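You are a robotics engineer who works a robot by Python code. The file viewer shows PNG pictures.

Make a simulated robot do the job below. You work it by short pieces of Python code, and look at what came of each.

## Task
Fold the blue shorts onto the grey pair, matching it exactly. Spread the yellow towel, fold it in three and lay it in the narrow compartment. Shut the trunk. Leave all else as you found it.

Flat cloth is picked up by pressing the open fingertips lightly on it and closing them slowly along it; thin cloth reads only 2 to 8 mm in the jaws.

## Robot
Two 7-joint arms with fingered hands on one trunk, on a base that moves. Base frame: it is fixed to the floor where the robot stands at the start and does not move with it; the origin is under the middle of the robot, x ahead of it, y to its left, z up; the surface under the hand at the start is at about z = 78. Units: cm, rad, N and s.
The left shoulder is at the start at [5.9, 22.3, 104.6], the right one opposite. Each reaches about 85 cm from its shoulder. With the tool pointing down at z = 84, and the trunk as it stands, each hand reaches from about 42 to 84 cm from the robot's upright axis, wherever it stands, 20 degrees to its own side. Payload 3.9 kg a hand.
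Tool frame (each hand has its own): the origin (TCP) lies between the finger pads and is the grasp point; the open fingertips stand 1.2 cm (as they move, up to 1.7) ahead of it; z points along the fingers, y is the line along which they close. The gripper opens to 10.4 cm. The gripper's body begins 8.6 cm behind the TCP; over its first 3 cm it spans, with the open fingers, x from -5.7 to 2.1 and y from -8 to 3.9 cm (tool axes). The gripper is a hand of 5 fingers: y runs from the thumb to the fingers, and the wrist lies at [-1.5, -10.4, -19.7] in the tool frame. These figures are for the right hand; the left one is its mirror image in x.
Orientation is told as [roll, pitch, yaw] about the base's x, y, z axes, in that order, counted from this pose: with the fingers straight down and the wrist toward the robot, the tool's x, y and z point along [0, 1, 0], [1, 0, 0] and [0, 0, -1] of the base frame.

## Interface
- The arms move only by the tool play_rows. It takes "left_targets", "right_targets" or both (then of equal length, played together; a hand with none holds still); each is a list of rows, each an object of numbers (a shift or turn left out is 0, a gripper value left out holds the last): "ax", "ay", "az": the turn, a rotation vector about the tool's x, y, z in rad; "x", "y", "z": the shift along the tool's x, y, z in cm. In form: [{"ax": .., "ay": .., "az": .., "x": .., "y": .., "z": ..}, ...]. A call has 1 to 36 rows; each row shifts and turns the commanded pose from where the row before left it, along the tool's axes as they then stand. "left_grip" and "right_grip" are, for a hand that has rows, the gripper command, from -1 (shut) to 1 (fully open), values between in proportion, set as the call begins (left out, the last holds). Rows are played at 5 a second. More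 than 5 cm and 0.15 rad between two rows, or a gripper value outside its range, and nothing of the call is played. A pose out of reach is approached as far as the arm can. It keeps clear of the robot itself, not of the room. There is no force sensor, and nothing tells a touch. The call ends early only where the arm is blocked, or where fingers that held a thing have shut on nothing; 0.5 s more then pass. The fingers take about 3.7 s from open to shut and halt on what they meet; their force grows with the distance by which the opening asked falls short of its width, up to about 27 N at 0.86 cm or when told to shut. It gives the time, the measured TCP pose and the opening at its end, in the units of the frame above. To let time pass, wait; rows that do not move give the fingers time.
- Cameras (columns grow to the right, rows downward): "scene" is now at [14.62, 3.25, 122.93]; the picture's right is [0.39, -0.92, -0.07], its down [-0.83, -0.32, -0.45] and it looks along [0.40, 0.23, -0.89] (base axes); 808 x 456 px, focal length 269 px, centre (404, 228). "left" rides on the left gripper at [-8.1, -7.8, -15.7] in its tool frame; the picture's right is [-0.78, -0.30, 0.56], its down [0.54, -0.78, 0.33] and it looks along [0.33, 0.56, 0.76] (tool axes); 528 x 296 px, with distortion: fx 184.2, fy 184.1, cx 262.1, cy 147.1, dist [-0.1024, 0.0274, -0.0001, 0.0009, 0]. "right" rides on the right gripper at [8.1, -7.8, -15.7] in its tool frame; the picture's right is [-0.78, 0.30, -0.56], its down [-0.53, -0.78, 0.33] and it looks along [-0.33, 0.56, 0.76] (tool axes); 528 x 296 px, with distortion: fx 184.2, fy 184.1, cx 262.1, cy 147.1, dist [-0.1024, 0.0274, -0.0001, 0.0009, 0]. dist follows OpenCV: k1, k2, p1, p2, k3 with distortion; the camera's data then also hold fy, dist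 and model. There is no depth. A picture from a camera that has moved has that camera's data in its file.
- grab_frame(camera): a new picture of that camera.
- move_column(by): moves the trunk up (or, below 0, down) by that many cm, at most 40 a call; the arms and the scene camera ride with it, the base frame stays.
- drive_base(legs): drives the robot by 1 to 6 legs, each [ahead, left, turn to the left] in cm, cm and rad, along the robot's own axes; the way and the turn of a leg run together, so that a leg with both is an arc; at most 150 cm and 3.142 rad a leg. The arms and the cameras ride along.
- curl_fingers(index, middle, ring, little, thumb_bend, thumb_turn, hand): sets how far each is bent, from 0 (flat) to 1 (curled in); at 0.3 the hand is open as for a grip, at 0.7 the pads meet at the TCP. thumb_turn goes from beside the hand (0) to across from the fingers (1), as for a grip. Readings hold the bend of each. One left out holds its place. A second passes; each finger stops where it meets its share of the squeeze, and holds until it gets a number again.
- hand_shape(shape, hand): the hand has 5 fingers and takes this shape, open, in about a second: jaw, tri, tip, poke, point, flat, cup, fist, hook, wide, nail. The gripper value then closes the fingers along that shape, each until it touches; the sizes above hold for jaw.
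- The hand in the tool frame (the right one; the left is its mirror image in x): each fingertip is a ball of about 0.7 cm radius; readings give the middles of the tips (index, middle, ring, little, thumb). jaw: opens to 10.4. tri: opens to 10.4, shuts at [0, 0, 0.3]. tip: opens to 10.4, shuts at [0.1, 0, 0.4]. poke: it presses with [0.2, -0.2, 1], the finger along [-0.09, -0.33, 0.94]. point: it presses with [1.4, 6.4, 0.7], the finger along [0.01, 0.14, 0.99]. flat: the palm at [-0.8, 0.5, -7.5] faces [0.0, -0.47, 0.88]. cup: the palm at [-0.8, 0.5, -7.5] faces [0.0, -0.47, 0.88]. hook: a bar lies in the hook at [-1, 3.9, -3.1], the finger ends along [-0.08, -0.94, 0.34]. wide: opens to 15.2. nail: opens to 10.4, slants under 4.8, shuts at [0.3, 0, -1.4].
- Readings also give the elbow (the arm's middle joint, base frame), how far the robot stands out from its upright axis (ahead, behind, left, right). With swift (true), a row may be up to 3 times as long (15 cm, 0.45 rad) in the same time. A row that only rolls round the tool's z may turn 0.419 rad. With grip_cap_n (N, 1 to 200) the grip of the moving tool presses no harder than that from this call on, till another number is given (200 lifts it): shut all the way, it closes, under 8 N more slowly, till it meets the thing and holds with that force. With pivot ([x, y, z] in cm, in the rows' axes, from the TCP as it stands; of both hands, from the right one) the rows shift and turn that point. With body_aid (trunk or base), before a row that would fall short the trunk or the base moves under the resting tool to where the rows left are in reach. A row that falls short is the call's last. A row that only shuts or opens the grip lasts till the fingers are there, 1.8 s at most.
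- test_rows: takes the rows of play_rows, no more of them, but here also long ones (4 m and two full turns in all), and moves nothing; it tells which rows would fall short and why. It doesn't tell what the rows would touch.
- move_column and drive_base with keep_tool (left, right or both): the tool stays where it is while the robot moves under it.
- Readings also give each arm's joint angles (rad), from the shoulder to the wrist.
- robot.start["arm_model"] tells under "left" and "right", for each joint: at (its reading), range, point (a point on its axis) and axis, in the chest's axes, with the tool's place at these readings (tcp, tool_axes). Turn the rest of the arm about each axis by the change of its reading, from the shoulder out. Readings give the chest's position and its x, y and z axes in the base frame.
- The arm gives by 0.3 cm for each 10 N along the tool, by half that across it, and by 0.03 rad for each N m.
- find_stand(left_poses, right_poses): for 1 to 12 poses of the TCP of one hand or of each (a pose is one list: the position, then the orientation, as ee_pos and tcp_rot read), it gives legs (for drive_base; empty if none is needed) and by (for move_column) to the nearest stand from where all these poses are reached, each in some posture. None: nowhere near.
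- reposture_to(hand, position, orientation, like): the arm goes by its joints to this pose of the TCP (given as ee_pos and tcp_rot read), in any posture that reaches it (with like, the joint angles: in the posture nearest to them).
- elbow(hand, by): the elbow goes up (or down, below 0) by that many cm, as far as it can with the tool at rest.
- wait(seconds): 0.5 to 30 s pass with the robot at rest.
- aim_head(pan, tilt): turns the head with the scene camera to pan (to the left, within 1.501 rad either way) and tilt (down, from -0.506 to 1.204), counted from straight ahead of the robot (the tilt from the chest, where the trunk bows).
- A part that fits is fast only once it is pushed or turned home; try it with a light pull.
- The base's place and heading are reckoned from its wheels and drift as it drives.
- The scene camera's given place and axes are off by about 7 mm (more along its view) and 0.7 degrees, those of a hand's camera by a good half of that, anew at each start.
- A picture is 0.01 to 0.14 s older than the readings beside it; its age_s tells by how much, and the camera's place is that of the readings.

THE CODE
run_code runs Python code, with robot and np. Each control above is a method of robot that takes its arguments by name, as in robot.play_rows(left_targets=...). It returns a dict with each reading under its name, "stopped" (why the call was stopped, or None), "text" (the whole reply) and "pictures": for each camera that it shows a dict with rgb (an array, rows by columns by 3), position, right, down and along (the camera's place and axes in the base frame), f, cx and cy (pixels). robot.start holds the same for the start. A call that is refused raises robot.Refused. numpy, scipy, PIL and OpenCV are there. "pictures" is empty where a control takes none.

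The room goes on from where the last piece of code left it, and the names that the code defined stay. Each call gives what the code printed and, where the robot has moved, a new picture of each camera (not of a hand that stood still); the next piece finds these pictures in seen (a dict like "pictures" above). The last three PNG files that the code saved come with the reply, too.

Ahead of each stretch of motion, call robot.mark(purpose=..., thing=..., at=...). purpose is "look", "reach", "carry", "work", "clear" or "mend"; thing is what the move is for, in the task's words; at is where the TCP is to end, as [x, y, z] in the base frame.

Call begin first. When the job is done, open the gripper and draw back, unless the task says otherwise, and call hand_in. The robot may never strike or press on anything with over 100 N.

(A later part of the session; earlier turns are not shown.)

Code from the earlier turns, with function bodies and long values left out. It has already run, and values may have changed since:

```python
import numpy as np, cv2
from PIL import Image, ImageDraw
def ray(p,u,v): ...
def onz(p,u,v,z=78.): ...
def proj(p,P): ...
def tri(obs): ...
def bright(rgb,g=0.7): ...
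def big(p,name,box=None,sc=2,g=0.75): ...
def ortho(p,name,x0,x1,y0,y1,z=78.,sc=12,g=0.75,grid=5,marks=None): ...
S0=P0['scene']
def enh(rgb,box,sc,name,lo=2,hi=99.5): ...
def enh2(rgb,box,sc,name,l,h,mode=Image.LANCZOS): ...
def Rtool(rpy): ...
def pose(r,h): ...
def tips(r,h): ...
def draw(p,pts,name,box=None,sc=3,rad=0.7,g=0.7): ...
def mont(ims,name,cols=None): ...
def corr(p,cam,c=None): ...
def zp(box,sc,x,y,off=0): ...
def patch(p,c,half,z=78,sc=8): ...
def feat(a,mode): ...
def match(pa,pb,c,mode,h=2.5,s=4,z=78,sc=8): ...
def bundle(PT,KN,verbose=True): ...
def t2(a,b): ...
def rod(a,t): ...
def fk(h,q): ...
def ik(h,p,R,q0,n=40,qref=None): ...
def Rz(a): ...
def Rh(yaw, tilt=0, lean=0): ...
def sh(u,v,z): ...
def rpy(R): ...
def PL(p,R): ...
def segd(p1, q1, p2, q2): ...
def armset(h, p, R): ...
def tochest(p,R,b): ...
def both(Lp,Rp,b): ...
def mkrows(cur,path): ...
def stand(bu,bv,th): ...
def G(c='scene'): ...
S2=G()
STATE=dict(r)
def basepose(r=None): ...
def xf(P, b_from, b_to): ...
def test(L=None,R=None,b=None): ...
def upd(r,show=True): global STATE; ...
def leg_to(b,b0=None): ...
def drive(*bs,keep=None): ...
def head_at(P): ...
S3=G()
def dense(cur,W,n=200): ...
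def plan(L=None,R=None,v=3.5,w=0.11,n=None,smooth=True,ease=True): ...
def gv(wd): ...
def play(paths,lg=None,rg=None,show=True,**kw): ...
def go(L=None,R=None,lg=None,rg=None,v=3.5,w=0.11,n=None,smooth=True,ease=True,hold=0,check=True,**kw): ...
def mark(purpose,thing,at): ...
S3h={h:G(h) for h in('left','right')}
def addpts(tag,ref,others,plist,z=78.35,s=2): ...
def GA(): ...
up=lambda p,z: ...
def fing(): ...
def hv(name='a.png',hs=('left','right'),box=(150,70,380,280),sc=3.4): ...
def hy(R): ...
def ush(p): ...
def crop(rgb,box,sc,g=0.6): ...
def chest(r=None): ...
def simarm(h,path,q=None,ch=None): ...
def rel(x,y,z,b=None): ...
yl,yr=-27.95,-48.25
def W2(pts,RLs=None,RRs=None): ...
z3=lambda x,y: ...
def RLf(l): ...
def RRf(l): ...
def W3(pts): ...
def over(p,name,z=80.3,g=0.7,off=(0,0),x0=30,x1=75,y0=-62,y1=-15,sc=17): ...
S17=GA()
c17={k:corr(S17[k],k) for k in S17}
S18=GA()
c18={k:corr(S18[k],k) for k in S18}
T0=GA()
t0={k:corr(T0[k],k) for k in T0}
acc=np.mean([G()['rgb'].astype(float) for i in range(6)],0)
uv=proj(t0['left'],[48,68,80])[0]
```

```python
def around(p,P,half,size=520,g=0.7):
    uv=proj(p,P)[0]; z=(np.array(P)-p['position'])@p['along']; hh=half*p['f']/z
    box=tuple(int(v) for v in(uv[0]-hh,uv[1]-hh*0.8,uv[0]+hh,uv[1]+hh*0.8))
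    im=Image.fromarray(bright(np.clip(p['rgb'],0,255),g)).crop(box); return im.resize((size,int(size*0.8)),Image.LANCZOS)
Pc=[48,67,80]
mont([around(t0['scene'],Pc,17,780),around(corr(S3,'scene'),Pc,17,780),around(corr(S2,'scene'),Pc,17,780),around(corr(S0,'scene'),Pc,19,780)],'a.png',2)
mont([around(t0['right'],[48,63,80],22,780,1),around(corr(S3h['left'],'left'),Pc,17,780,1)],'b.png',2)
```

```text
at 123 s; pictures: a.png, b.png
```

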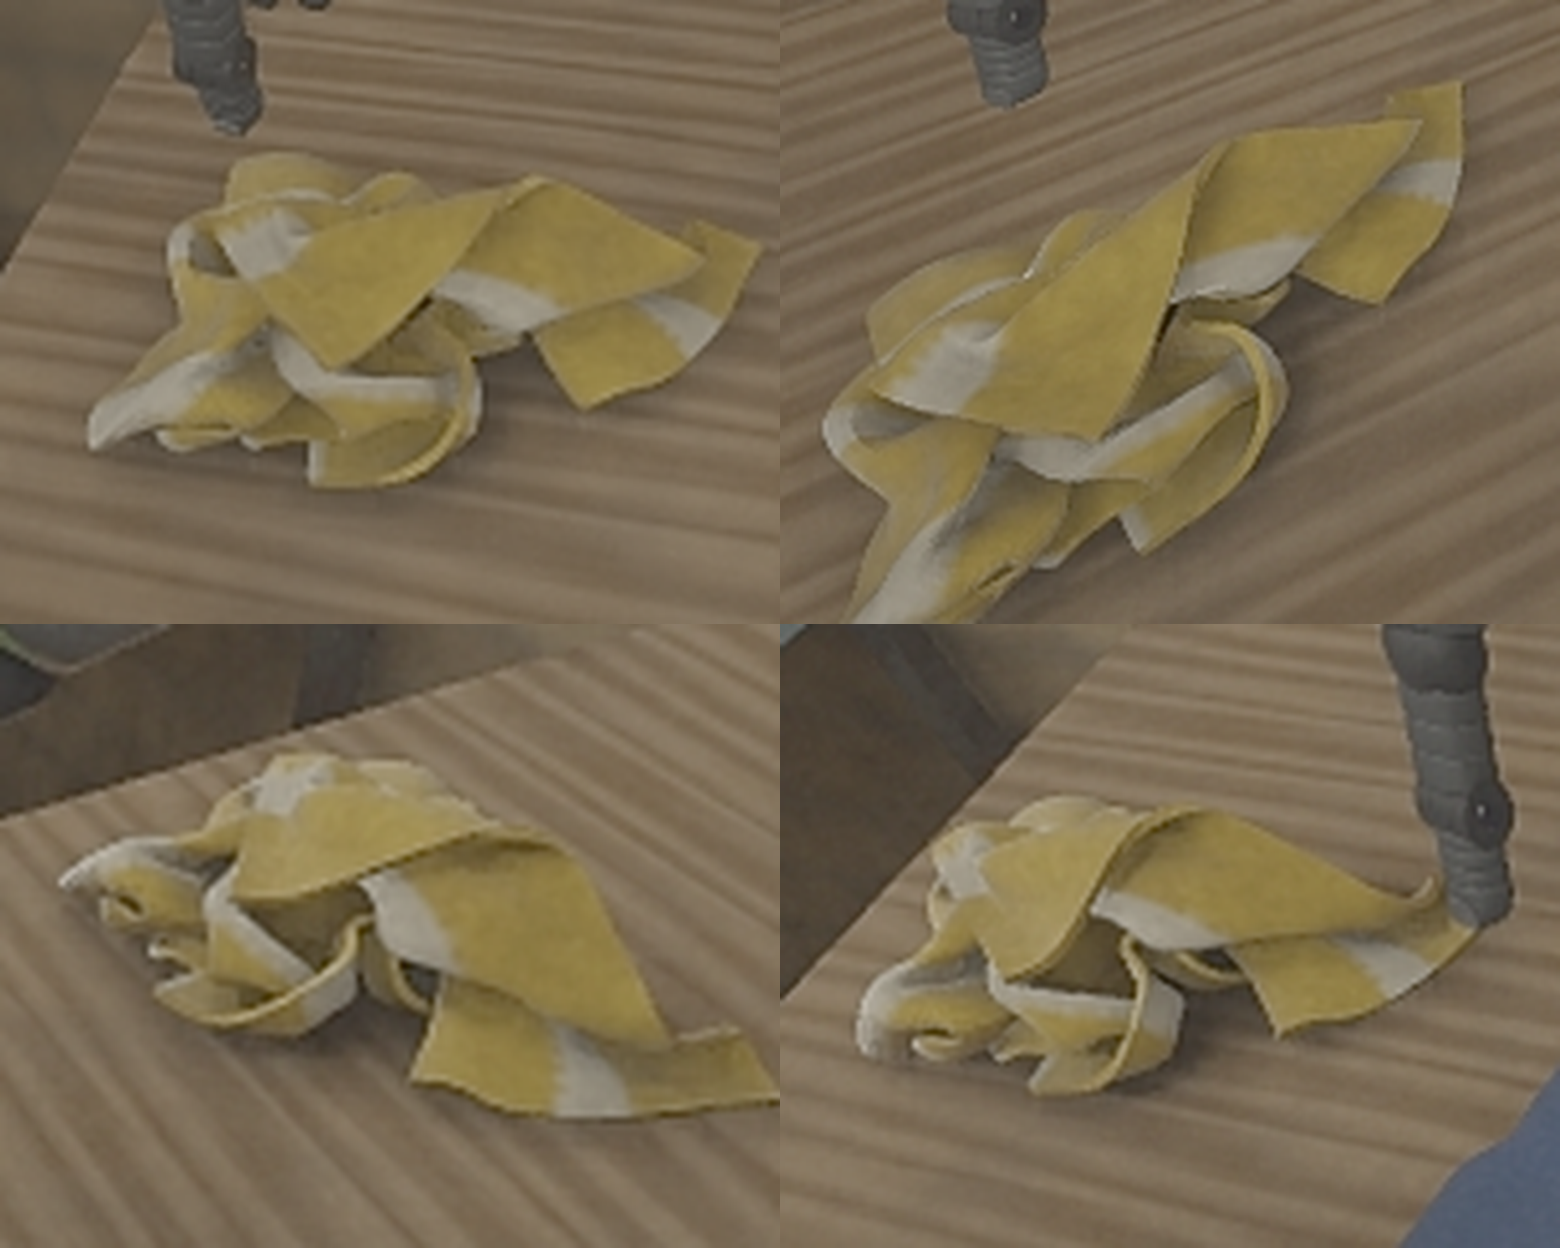

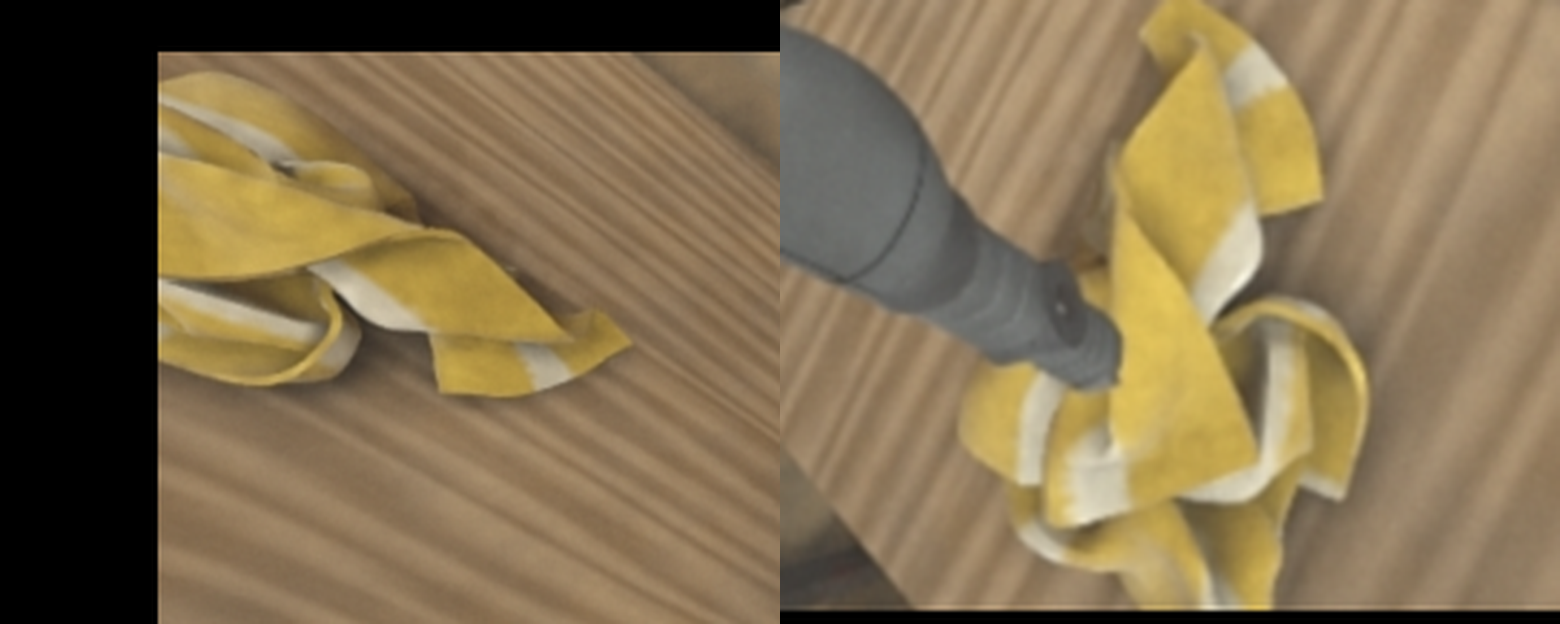

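```python
sc=t0['scene']; 
def so(x,y,z=79.5): return proj(sc,[x,y,z])[0]
lz=lambda x,y:(x/3-.5,y/3-.5)
print('A',tri([(sc,*so(44.6,68.9)),(t0['left'],*lz(920,567))]))
print('A end edge fold',tri([(sc,*so(58.6,63.7)),(t0['left'],*lz(935,384))]))
print('A side stripe',tri([(sc,*so(48.6,74.1)),(t0['left'],*lz(843,554))]))
print('A side 2',tri([(sc,*so(51.5,78.2)),(t0['left'],*lz(798,535))]))
print('pleat',tri([(sc,*so(55.3,54.9)),(t0['left'],*lz(1036,349)),(t0['right'],146,102)]))
print('C',tri([(sc,*so(56.7,52.35)),(t0['left'],*lz(1048,307)),(t0['right'],165.5,101)]))
print('C2',tri([(sc,*so(57.65,55.7)),(t0['left'],*lz(1003,322)),(t0['right'],154,89.5)]))
print('B',tri([(sc,*so(45.4,58)),(t0['left'],*lz(1045,471)),(t0['right'],98,118.5)]))
print('under A',tri([(sc,*so(43.3,68.7)),(t0['left'],*lz(908,585))]))
mont([ortho(t0['left'],None,38,62,50,80,83.5,26,g=1,grid=2),ortho(sc,None,38,62,50,80,83.5,26,grid=2)],'a.png')
```

```text
A (array([42.37, 67.54, 82.51]), [array([0.5, 0.1]), array([-0.4,  0.3])])
A end edge fold (array([51.74, 61.49, 86.13]), [array([ 0.9, -0.1]), array([-0.7,  0.8])])
A side stripe (array([44.71, 71.65, 84.18]), [array([-0.1, -0. ]), array([ 0.1, -0.1])])
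A side 2 (array([47.53, 75.16, 83.86]), [array([1.2, 0.4]), array([-1.2,  0.5])])
pleat (array([53.94, 54.59, 80.47]), [array([0.5, 1.4]), array([ 0.4, -0.5]), array([-0.6, -1.8])])
C (array([57.71, 52.38, 78.58]), [array([ 0.1, -0.2]), array([-0.3,  0.1]), array([-0.1,  0.3])])
C2 (array([58.03, 55.69, 79.16]), [array([ 0.2, -0.1]), array([-0. ,  0.3]), array([ 0.1, -0.2])])
B (array([46.13, 58.11, 78.59]), [array([ 0.3, -0.1]), array([-0.1,  0.4]), array([ 0.1, -0.1])])
under A (array([41.89, 68.42, 81.5 ]), [array([-2.4, -0.6]), array([ 2.3, -1.2])])
at 123 s; pictures: a.png
```

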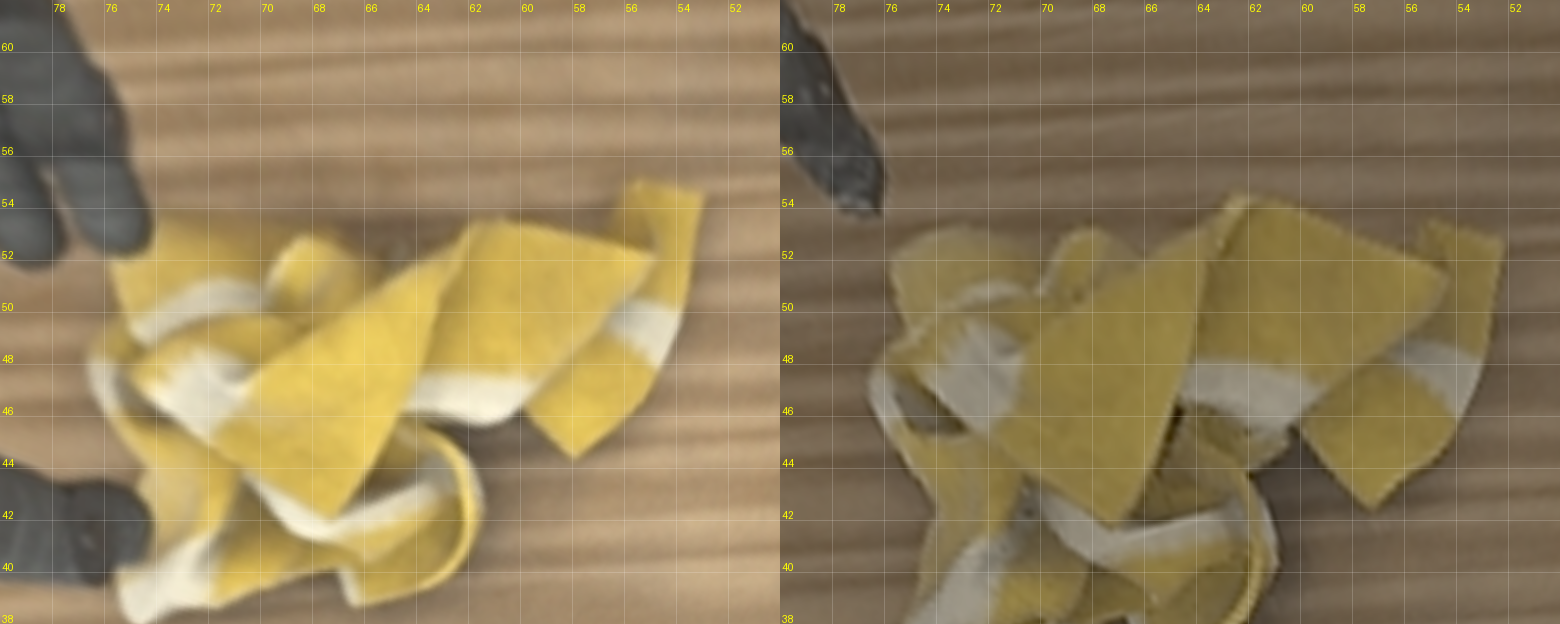

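```python
for n,uv in dict(bench_front=(90,353),bench_rear=(282,150),box_base_front=(208,204),box_base_rear=(272,149),drawer=(112,293)).items(): print(n,onz(sc,*uv,78))
for z in(90,95,100,105): print(z,onz(sc,160,138,z),onz(sc,180,166,z))
RL=Rh(-80);RR=Rh(0)
Lw=[(np.array([44.6,68.3,90]),RL)];Rw=[(np.array([56,50,90]),RR)]
P=plan(L=Lw,R=Rw)
for h in P:
    o=simarm(h,P[h]); print(h,np.array([x[1] for x in o])[::3],o[-1][0])
print(test(Lw,Rw))
```

```text
bench_front [  9.83 109.63  78.  ]
bench_rear [ 78.75 117.21  78.  ]
box_base_front [ 48.29 120.51  78.  ]
box_base_rear [ 78.51 121.2   78.  ]
drawer [ 19.83 118.25  78.  ]
90 [ 59.05 140.05  90.  ] [ 48.74 121.22  90.  ]
95 [ 52.19 127.34  95.  ] [ 43.33 111.16  95.  ]
100 [ 45.34 114.63 100.  ] [ 37.92 101.1  100.  ]
105 [ 38.48 101.92 105.  ] [ 32.52  91.03 105.  ]
left [[ 15.1   93.52 117.08]
 [ 14.16  95.25 114.45]
 [ 13.82  96.19 112.07]
 [ 14.6   96.19 110.05]
 [ 16.45  95.27 108.16]
 [ 18.2   94.08 106.96]] [ 1.83  0.85 -1.55  1.54  2.11 -1.22 -0.87]
right [[ 24.16   3.2  117.59]
 [ 26.78   6.29 117.57]
 [ 29.31   9.92 117.07]
 [ 31.42  13.77 116.11]
 [ 33.05  17.81 114.74]
 [ 33.88  20.79 113.55]] [ 2.04  0.27 -1.84  1.46 -1.91  1.25 -1.75]
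every row is in reach
at 123 s; pictures: scene
```

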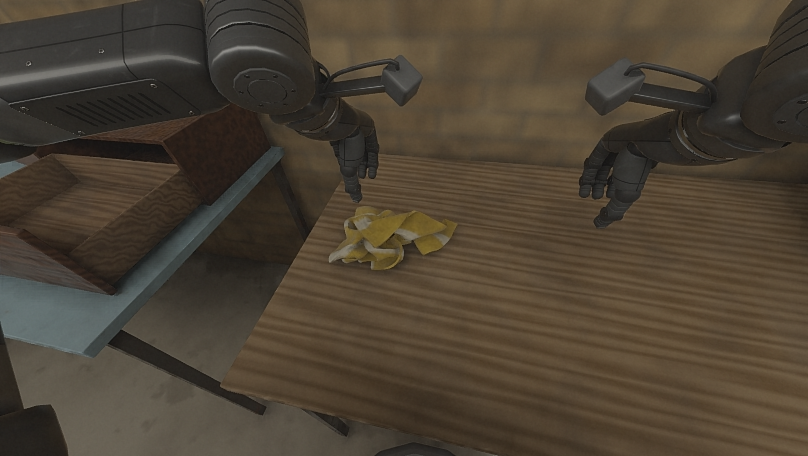

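```python
mark('reach','yellow towel',[44.6,68.3,83.2])
r=go(L=Lw,R=Rw,lg=6.5,rg=3.2)
T1=GA();t1={k:corr(T1[k],k) for k in T1}
mont([around(t1['left'],[46,66,83],11,780,1),around(t1['right'],[50,62,82],14,780,1)],'a.png',2)
mont([ortho(t1['left'],None,38,62,50,80,83.5,26,g=1,grid=2),ortho(t1['right'],None,38,62,50,80,83.5,26,g=1,grid=2)],'b.png')
```

```text
t 127.2 stopped None base [-5.82, 45.78, 0.112]
  left [44.64, 68.44, 90.04] [ -0.2  -0.3 -79.9] w 6.43 elbow [18.1, 94.3, 106.7]
  right [56.03, 50.09, 90.02] [0.  0.1 0.1] w 3.31 elbow [33.8, 20.6, 113.7]
   left joints allow a turn about the tool's z of [2.094, -3.84]
   right joints allow a turn about the tool's z of [1.396, -0.873]
   err left [0.04 0.14 0.04] [-0.3  0.1  0.1]
   err right [0.03 0.09 0.02] [-0.   0.1  0.1]
at 127 s; pictures: scene, right, left, a.png, b.png
```

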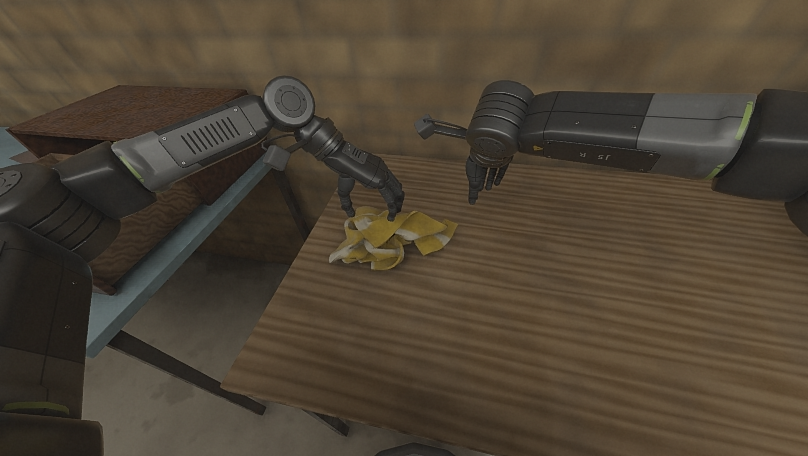

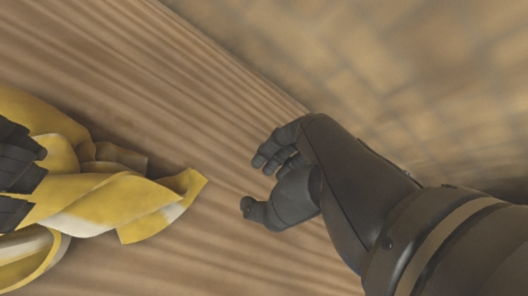

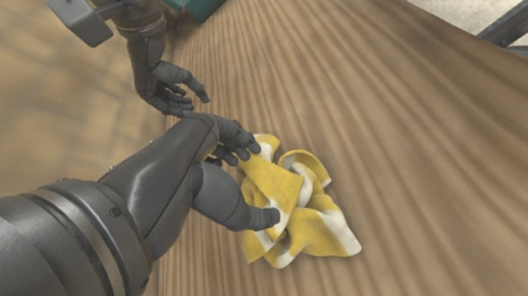

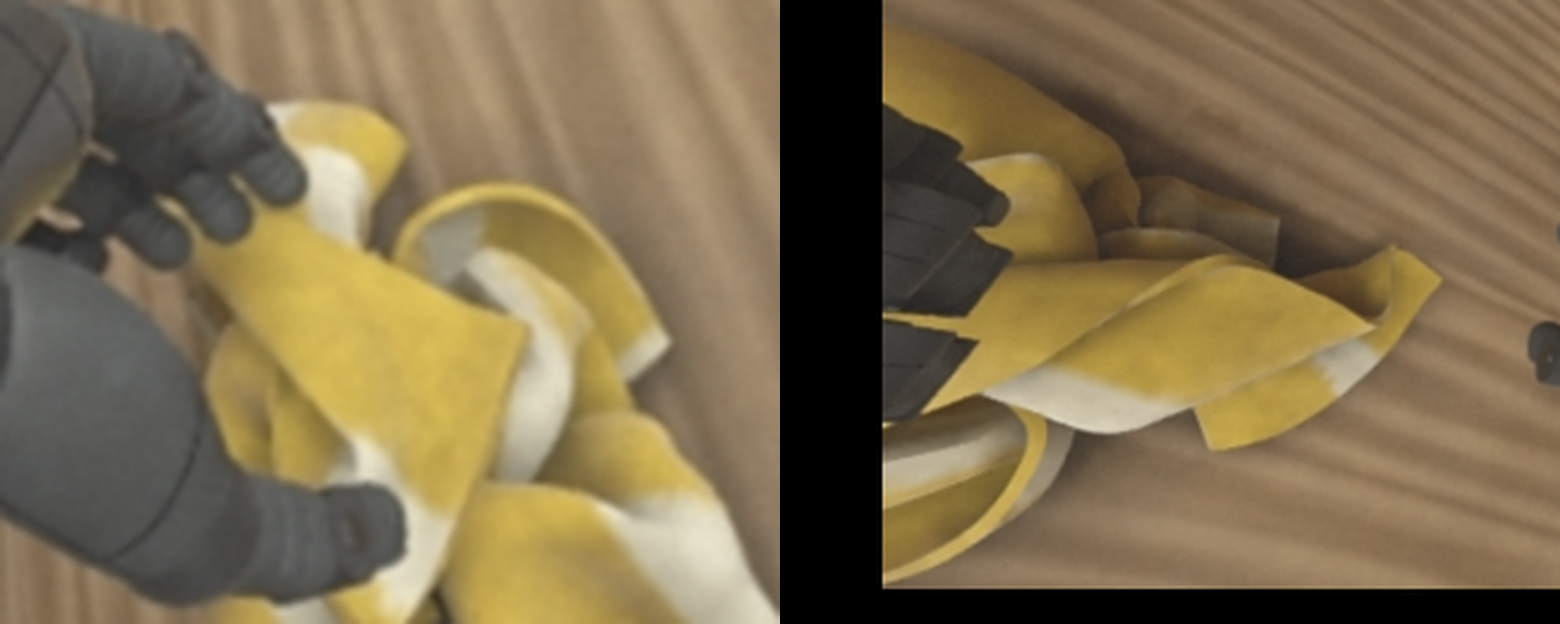

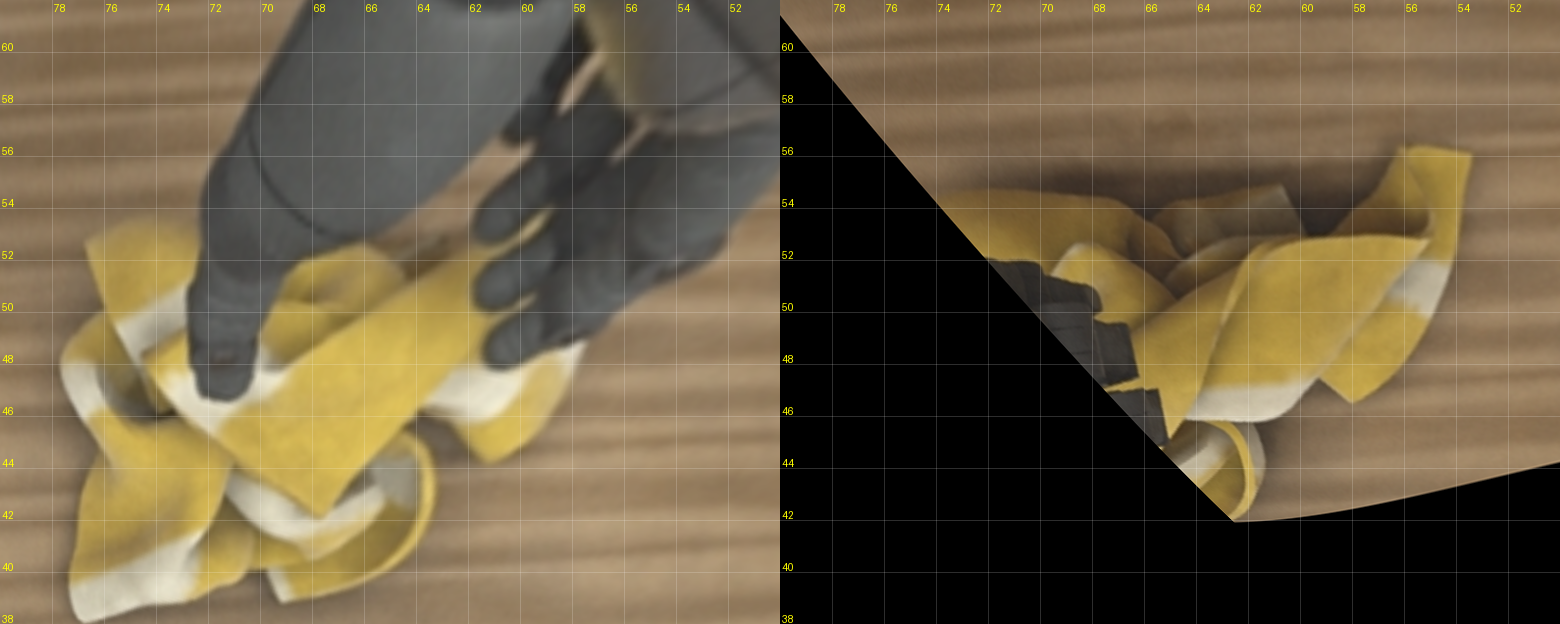

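```python
def curve3(pa,ptsa,pb,ptsb,z0=83.5):
    B=np.array(ptsb,float);out=[]
    for x,y in ptsa:
        o=pa['position'];d=np.array([x,y,z0])-o;best=None
        for z in np.arange(79,88,0.02):
            X=o+d*(z-o[2])/d[2];ob=pb['position'];Y=(ob+(X-ob)*(z0-ob[2])/(z-ob[2]))[:2]
            dd=min(segd(Y,Y,B[i],B[i+1]) for i in range(len(B)-1))
            if best is None or dd<best[0]: best=(dd,X)
        out.append(np.r_[best[1],best[0]])
    return np.array(out)
eL1=[(42.1,67.7),(44,66.1),(46.1,64.0),(48,62.2)]
eS=[(41.7,67.4),(44,66.0),(46.3,64.9),(48,64.4)]
eL0=[(42,67.3),(44,65.9),(46.2,64.6),(48,63.8),(50,63.2)]
eR=[(45.1,65.2),(47,64.1),(49,63.3)]
print(t0['left']['position'],t1['left']['position'],t1['right']['position'],sc['position'])
print(curve3(t0['left'],eL0[1:4],t1['left'],eL1));print(curve3(t1['right'],eR[:2],t1['left'],eL1));print(curve3(sc,eS[1:],t1['left'],eL1))
def tro(obs,z0=83.5): return tri([(p,*proj(p,[x,y,z0])[0]) for p,x,y in obs])
print('A',tro([(t1['left'],42.1,67.7),(sc,41.7,67.4),(t0['left'],42,67.3)]))
print('stripe/side',tro([(t1['left'],45.2,71.7),(sc,45.2,71.6),(t0['left'],45.2,71.7)]))
print('white ridge front',tro([(t1['left'],41.1,68.2),(sc,40.5,67.2),(t0['left'],41.2,67.4)]))
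print('white ridge right',tro([(t1['left'],43.3,65.2),(sc,42.3,62.9),(t0['left'],43.3,63.0)]))
print('cuff top',tro([(t1['left'],45.4,64.6),(sc,45.3,62.9),(t0['left'],45.6,64.3),(t1['right'],45.7,63)]))
```

```text
[ 32.71  56.93 116.92] [ 34.8   75.15 105.96] [ 48.39  57.94 106.02] [ 10.27  49.63 125.57]
[[44.11 65.99 83.18  0.  ]
 [45.76 64.35 84.6   0.  ]
 [47.09 63.39 85.48  0.29]]
[[45.27 64.82 84.68  0.  ]
 [47.12 63.56 85.48  0.39]]
[[44.06 66.03 83.42  0.  ]
 [45.53 64.57 84.4   0.01]
 [46.39 63.77 85.3   0.  ]]
A (array([42.19, 67.55, 82.94]), [array([0.7, 0. ]), array([ 0.5, -0.2]), array([-0.4, -0. ])])
stripe/side (array([45.23, 71.68, 83.44]), [array([-0.1, -0.1]), array([-0.2,  0. ]), array([ 0.2, -0.1])])
white ridge front (array([41.51, 67.79, 82.14]), [array([-0.1,  0.1]), array([-0.1, -0.1]), array([0.2, 0.1])])
white ridge right (array([44.43, 63.74, 80.46]), [array([-0. , -0.7]), array([0.2, 0.8]), array([-1.2, -0.4])])
cuff top (array([45.89, 63.75, 82.49]), [array([-0.5, -2.2]), array([-2.7,  0.4]), array([ 3.7, -1.2]), array([-3.6, -6. ])])
at 127 s; pictures: none, as the robot has not moved
```

```python
for yw,ln in((35,-29),(25,-29)):
    RL=Rh(yw,0,ln)
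    th=np.array([43.5,65.2,82.8]); pA=th-RL@np.array([0,-2.6,0.3])
    Lw=[(np.array([43.5,66.5,90]),Rh(-10,0,-12)),(pA+[-0.8,-0.6,3.5],RL),(pA,RL)]
    print(pA,test(Lw)); o=simarm('left',plan(L=Lw)['left']); print(np.array([x[1] for x in o])[::4],o[-1])
    print(pA+np.array([[-.6,2.6,.35],[1.1,2.6,.4],[2.8,2.6,0],[4.2,2.8,-1.3]])@RL.T)
```

```text
[45.24 66.42 84.32] every row is in reach
[[ 17.93  94.53 106.64]
 [ 14.36  96.89 107.37]
 [ 12.97  97.58 108.22]
 [ 15.24  96.29 108.05]
 [ 21.3   91.43 107.31]
 [ 26.14  84.44 109.78]] (array([ 1.91,  0.45, -2.04,  2.12,  0.57, -1.87,  2.22]), array([ 26.29,  84.41, 108.98]), np.float64(1.2503603962528171e-06))
[[47.59 67.33 85.28]
 [46.63 68.74 85.23]
 [45.5  70.02 85.58]
 [44.32 70.9  86.82]]
[45.43 66.1  84.32] every row is in reach
[[ 17.92  94.53 106.64]
 [ 14.32  96.92 107.32]
 [ 12.86  97.64 108.16]
 [ 14.88  96.51 108.  ]
 [ 20.72  92.08 106.68]
 [ 23.68  88.79 103.34]] (array([ 1.71,  0.61, -1.84,  2.19,  0.31, -1.8 ,  1.92]), array([ 23.68,  88.79, 103.34]), np.float64(1.0494925790773425e-06))
[[47.9  66.59 85.28]
 [47.2  68.14 85.23]
 [46.31 69.6  85.58]
 [45.3  70.67 86.82]]
at 127 s; pictures: scene
```

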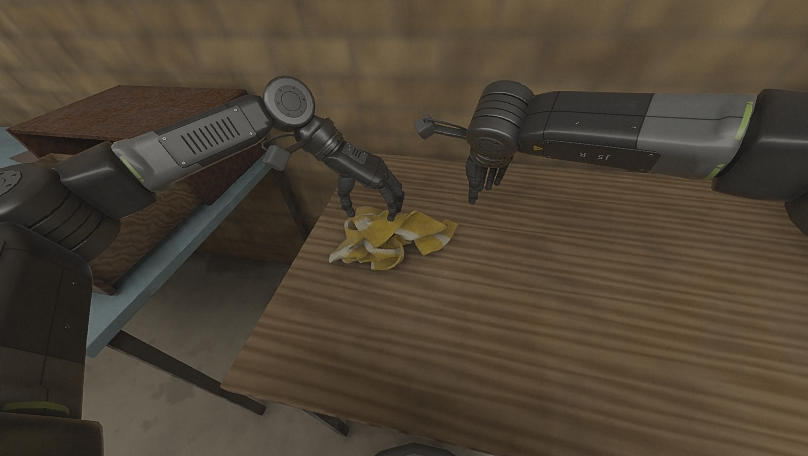

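```python
RL=Rh(33,0,-29)
th=np.array([43.55,65.15,82.8]); pA=th-RL@np.array([0,-2.6,0.3])
Lw=[(np.array([43.5,66.5,90]),Rh(-10,0,-12)),(pA+[-0.6,-0.5,3.2],RL)]
r=go(L=Lw,lg=3.8,w=0.135,show=False)
r=go(L=[(pA,RL)],v=1.0)
print(tips(STATE,'left'))
T2=GA();t2={k:corr(T2[k],k) for k in T2}
mont([around(t2['left'],pA,6,780,1),around(t2['scene'],pA,10,780)],'a.png',2)
```

```text
t 132.9 stopped None base [-5.82, 45.78, 0.112]
  left [45.3, 66.44, 84.35] [ -0.2 -29.1  32.8] w 3.92 elbow [25.0, 86.9, 103.5]
  right [55.97, 50.02, 90.03] [0.1 0.1 0.2] w 3.31 elbow [33.8, 20.6, 113.7]
   left joints allow a turn about the tool's z of [1.745, -0.873]
   err left [-0.04  0.13  0.03] [-0.1 -0.2 -0.3]
[[47.73 67.32 85.3 ]
 [46.72 68.76 85.21]
 [45.78 70.08 85.49]
 [44.63 71.11 86.79]
 [43.46 65.28 82.79]]
at 133 s; pictures: scene, left, a.png
```

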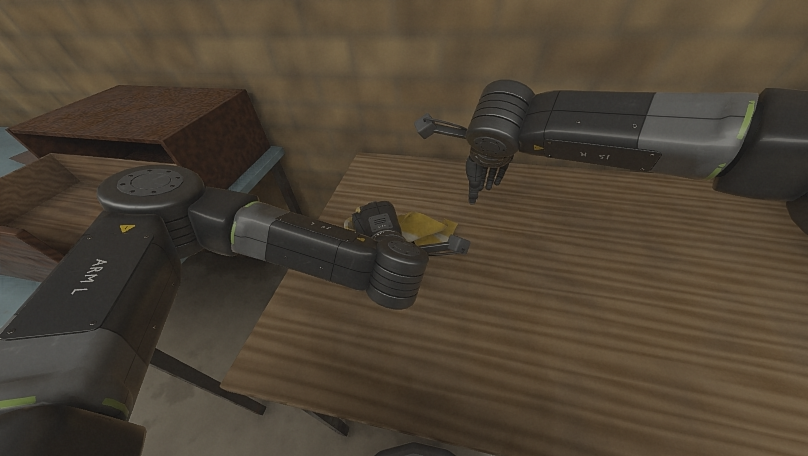

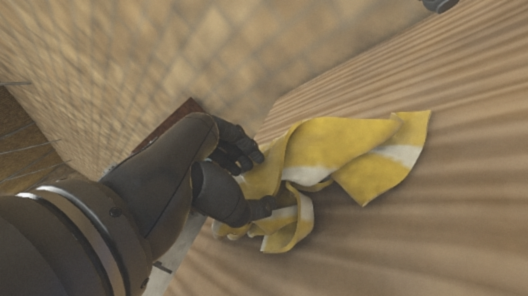

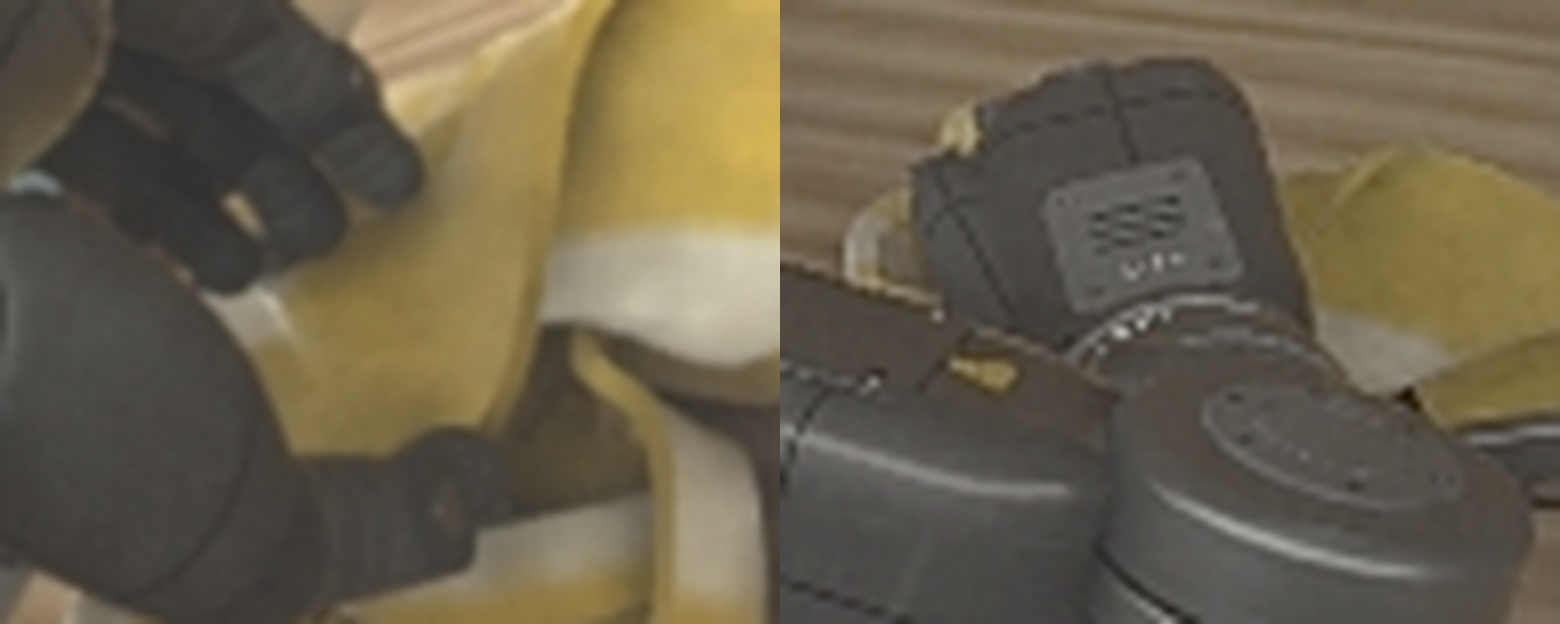

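```python
dA=hy(RL)
mark('work','yellow towel',pA+dA*1.0)
r=play({'left':[(pA+dA*1.0*min(1,(i+1)/3),RL) for i in range(8)]},lg=0)
print(STATE['left_bend'],tips(STATE,'left'))
T2=GA();t2={k:corr(T2[k],k) for k in T2}
mont([around(t2['left'],pA,6,780,1),around(t2['right'],[50,60,82],14,780,1)],'a.png',2)
```

```text
t 135.0 stopped None base [-5.82, 45.78, 0.112]
  left [46.17, 66.98, 84.41] [ -0.2 -29.1  32.8] w 0.0 elbow [24.7, 87.2, 103.6]
  right [55.98, 50.04, 90.02] [0.1 0.1 0.2] w 3.31 elbow [33.8, 20.6, 113.7]
   left joints allow a turn about the tool's z of [1.745, -0.873]
   err left [-0.    0.13  0.09] [-0.1 -0.2 -0.3]
[0.69, 0.71, 0.72, 0.72, 0.7, 1.0] [[47.14 66.72 84.24]
 [45.81 68.22 84.05]
 [44.64 69.36 84.39]
 [43.56 70.27 85.55]
 [45.34 66.46 83.42]]
at 136 s; pictures: scene, left, a.png
```

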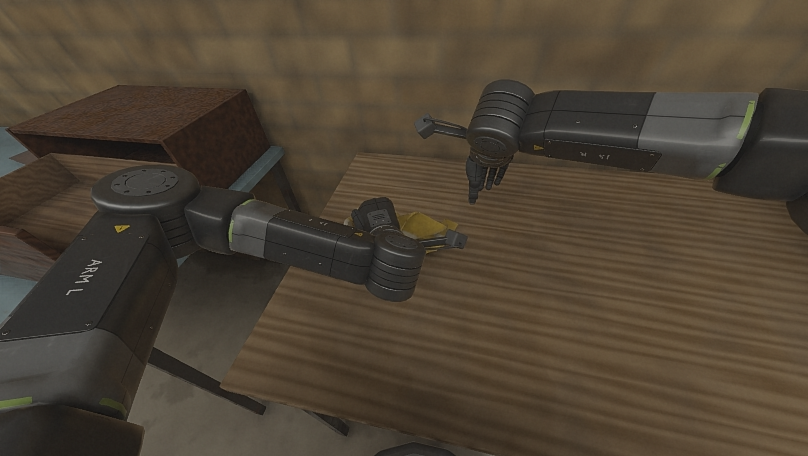

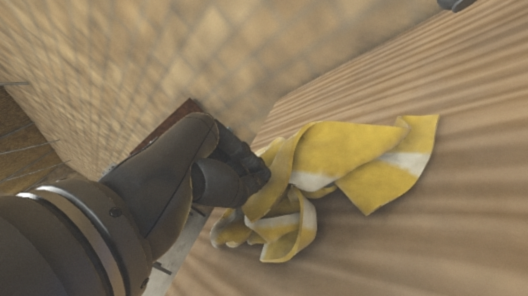

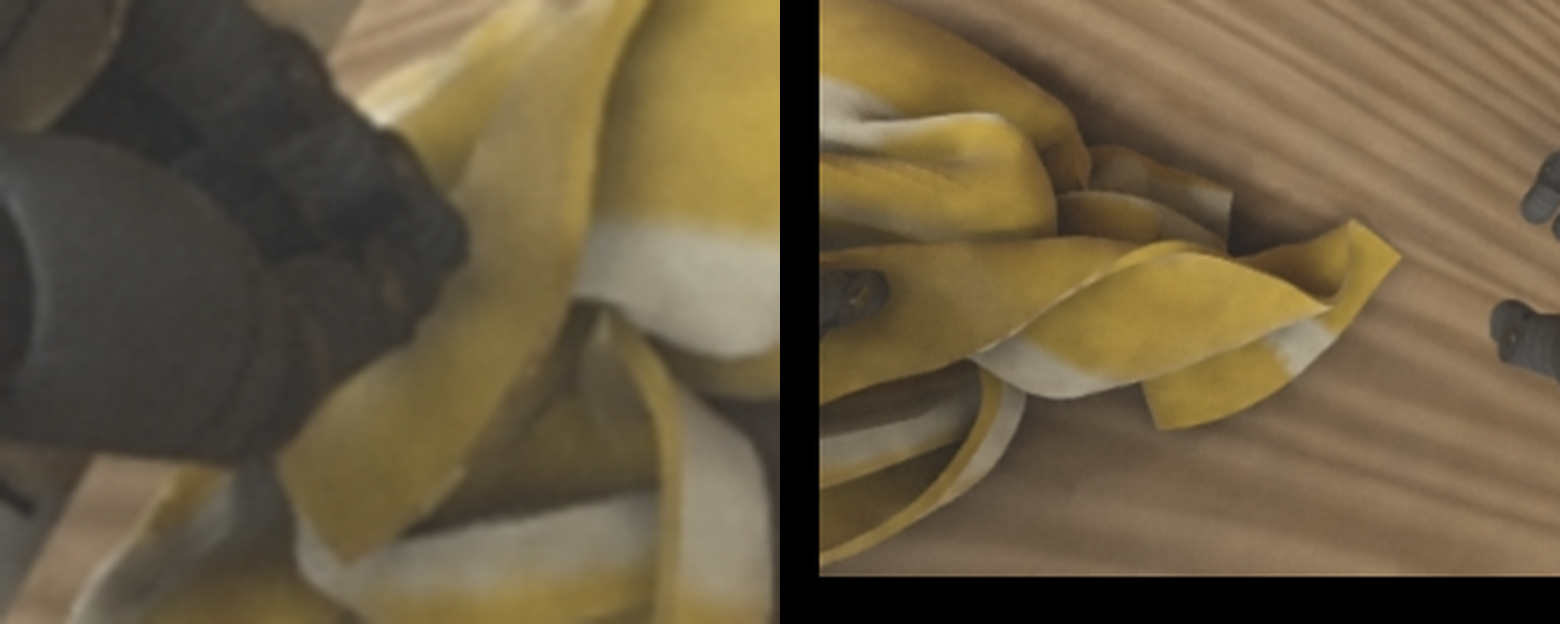

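```python
mark('mend','yellow towel',pA)
pB=pA-dA*0.8+[0,0,1.5]
r=go(L=[(up(pA+dA,1.3),RL),(pB,RL)],lg=4.4,n=7)
T3=GA();t3={k:corr(T3[k],k) for k in T3}
im=draw(t3['left'],tips(STATE,'left'),None,(215,125,335,245),8,g=1)
dr=ImageDraw.Draw(im)
for X in[(42.2,67.55,82.9),(44.1,66,83.3),(45.6,64.5,84.5),(46.7,63.6,85.4),(45.2,71.7,83.5)]:
    c=(proj(t3['left'],X)[0]-[215,125]+.5)*8;dr.ellipse([c[0]-4,c[1]-4,c[0]+4,c[1]+4],fill=(0,0,255))
mont([im,ortho(t3['right'],None,38,54,58,74,83.5,45,g=1,grid=2)],'a.png')
print(t3['left']['position'])
```

```text
t 137.6 stopped None base [-5.82, 45.78, 0.112]
  left [44.7, 66.01, 85.86] [ -0.3 -29.1  32.9] w 4.29 elbow [25.1, 86.8, 103.9]
  right [55.98, 50.03, 90.02] [0.1 0.1 0.2] w 3.31 elbow [33.8, 20.6, 113.7]
   left joints allow a turn about the tool's z of [1.745, -0.873]
   err left [0.04 0.14 0.04] [-0.2 -0.2 -0.3]
[36.82 50.65 95.78]
at 138 s; pictures: scene, left, a.png
```

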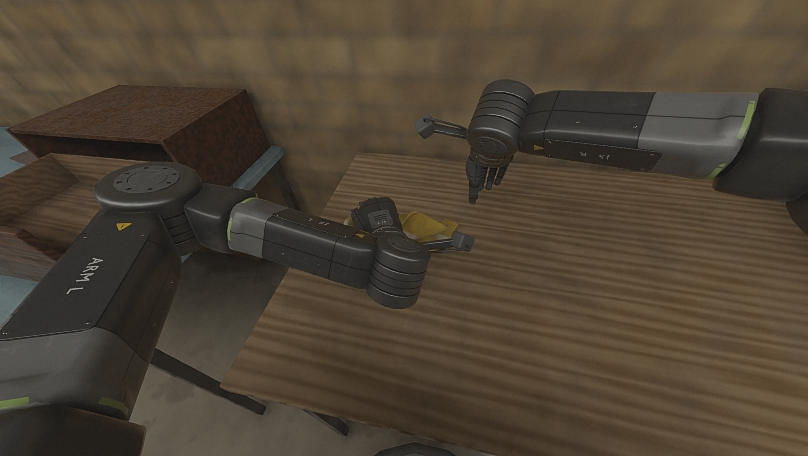

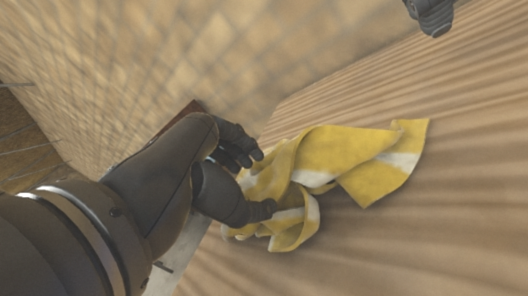

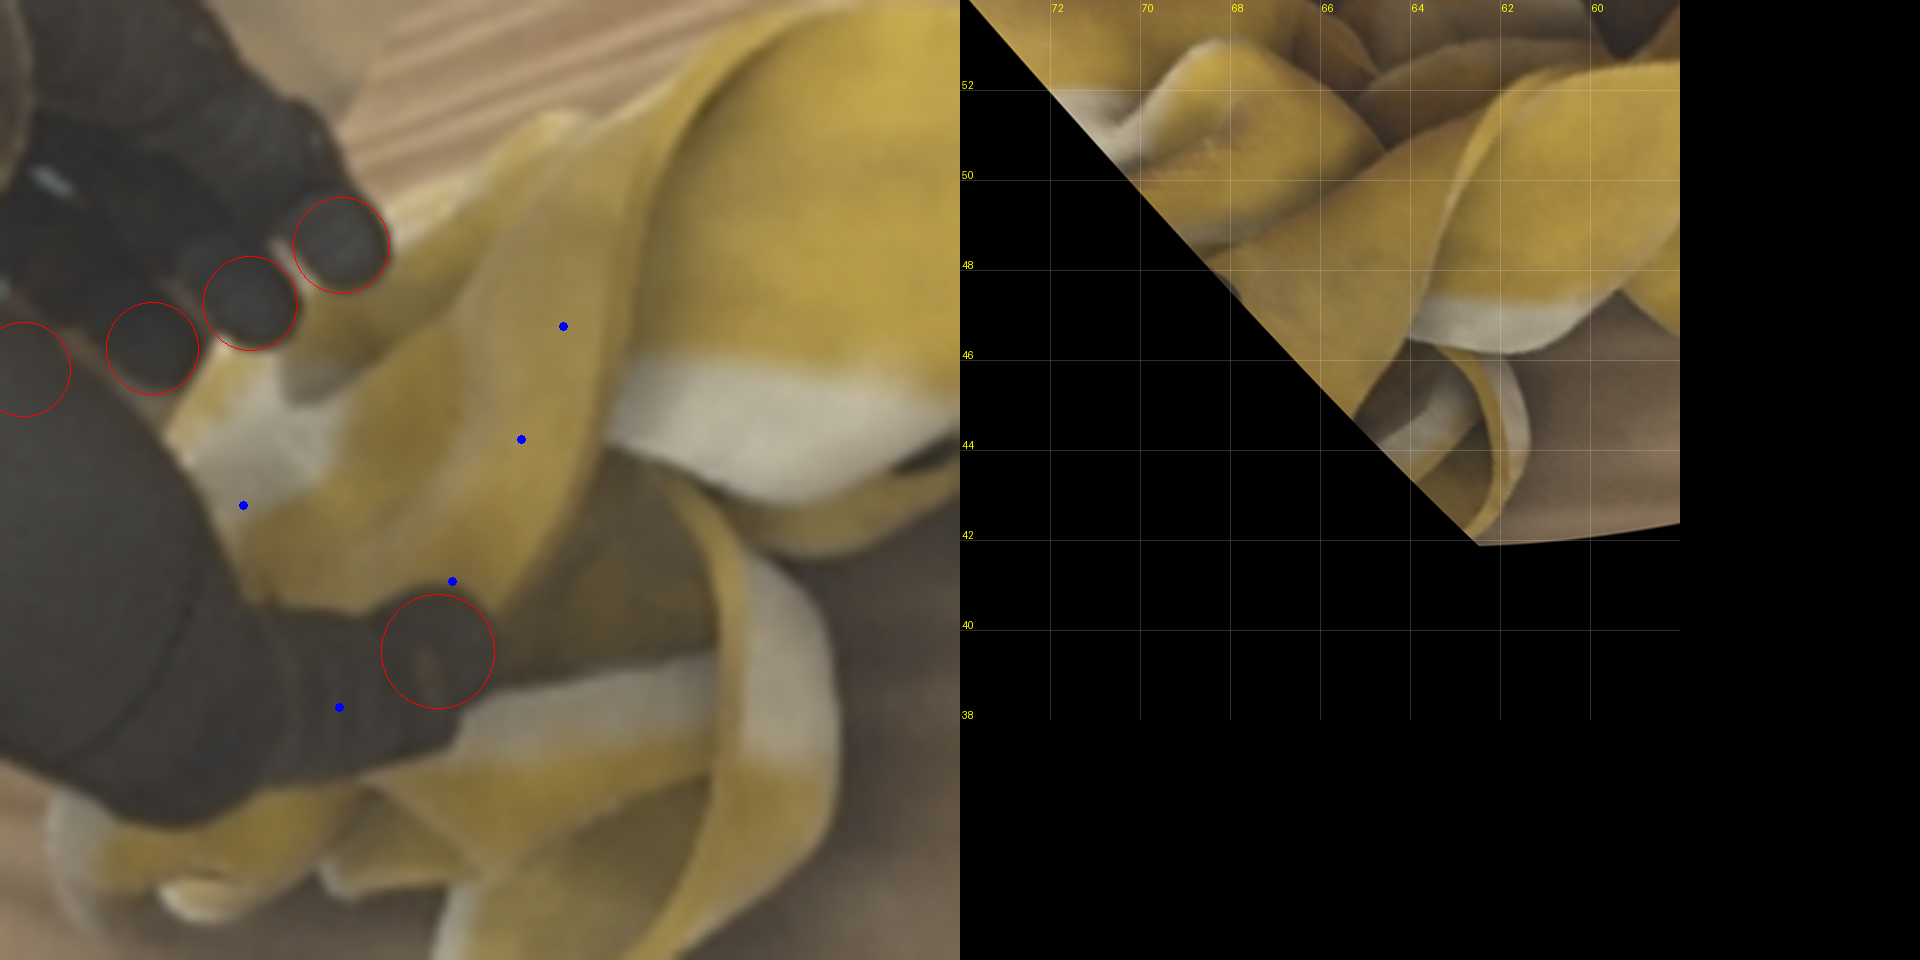

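```python
zl=lambda x,y:(215+x/8-.5,125+y/8-.5)
eL=[onz(t3['left'],*zl(*p),83.5)[:2] for p in[(470,650),(503,612),(568,500),(607,380),(632,260)]]
eR=[(44.6,65.3),(45.5,64.7),(46.4,64.1),(48,63.5)]
print(np.array(eL));print(curve3(t3['right'],eR,t3['left'],eL))
wL=[onz(t3['left'],*zl(*p),83.5)[:2] for p in[(480,693),(600,672),(715,650)]]
print(curve3(t3['right'],[(44.1,64.8),(44.8,63.9)],t3['left'],wL))
cL=[onz(t3['left'],*zl(*p),83.5)[:2] for p in[(672,485),(725,580),(732,700),(715,830)]]
print(curve3(t3['right'],[(46.2,63.2),(45.3,62.3),(44,62),(43,62)],t3['left'],cL))
```

```text
[[43.   64.83]
 [43.58 64.55]
 [45.32 64.29]
 [47.36 64.56]
 [49.73 65.15]]
[[44.44 65.62 82.52  0.01]
 [45.44 64.84 83.04  0.01]
 [46.44 63.97 83.96  0.01]
 [48.03 63.08 85.18  0.12]]
[[43.7  65.45 81.4   0.01]
 [44.38 64.62 80.82  0.01]]
[[46.08 63.51 82.2   0.  ]
 [45.12 62.57 82.14  0.  ]
 [43.56 62.42 81.22  0.  ]
 [42.33 62.52 80.66  0.01]]
at 138 s; pictures: none, as the robot has not moved
```

```python
RL=Rh(30,0,-37)
def tcp_th(th,w,R): return np.array(th,float)-R@np.array([0,-(w/2+0.72),0.3])
Lw=[(tcp_th([43.9,63.7,83.6],5.4,RL),RL),(tcp_th([44.3,63.95,81.85],5.4,RL),RL),(tcp_th([45.8,65.5,82.1],5.4,RL),RL)]
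mark('reach','yellow towel',Lw[-1][0])
r=go(L=Lw,lg=5.4,v=0.7,w=0.06,smooth=False)
print(tips(STATE,'left')[4])
T3=GA();t3={k:corr(T3[k],k) for k in T3}
mont([draw(t3['left'],tips(STATE,'left'),None,(215,135,335,245),7,g=0.8),ortho(t3['right'],None,38,54,58,74,83.5,45,g=1,grid=2)],'a.png')
```

```text
t 140.3 stopped None base [-5.82, 45.78, 0.112]
  left [48.04, 66.9, 84.44] [  0.1 -36.9  29.8] w 5.17 elbow [25.2, 86.5, 103.5]
  right [55.98, 50.03, 90.02] [0.1 0.1 0.2] w 3.31 elbow [33.8, 20.6, 113.6]
   left joints allow a turn about the tool's z of [1.745, -0.873]
   err left [0.03 0.12 0.04] [ 0.   0.1 -0.1]
[45.81 65.64 82.09]
at 140 s; pictures: scene, left, a.png
```

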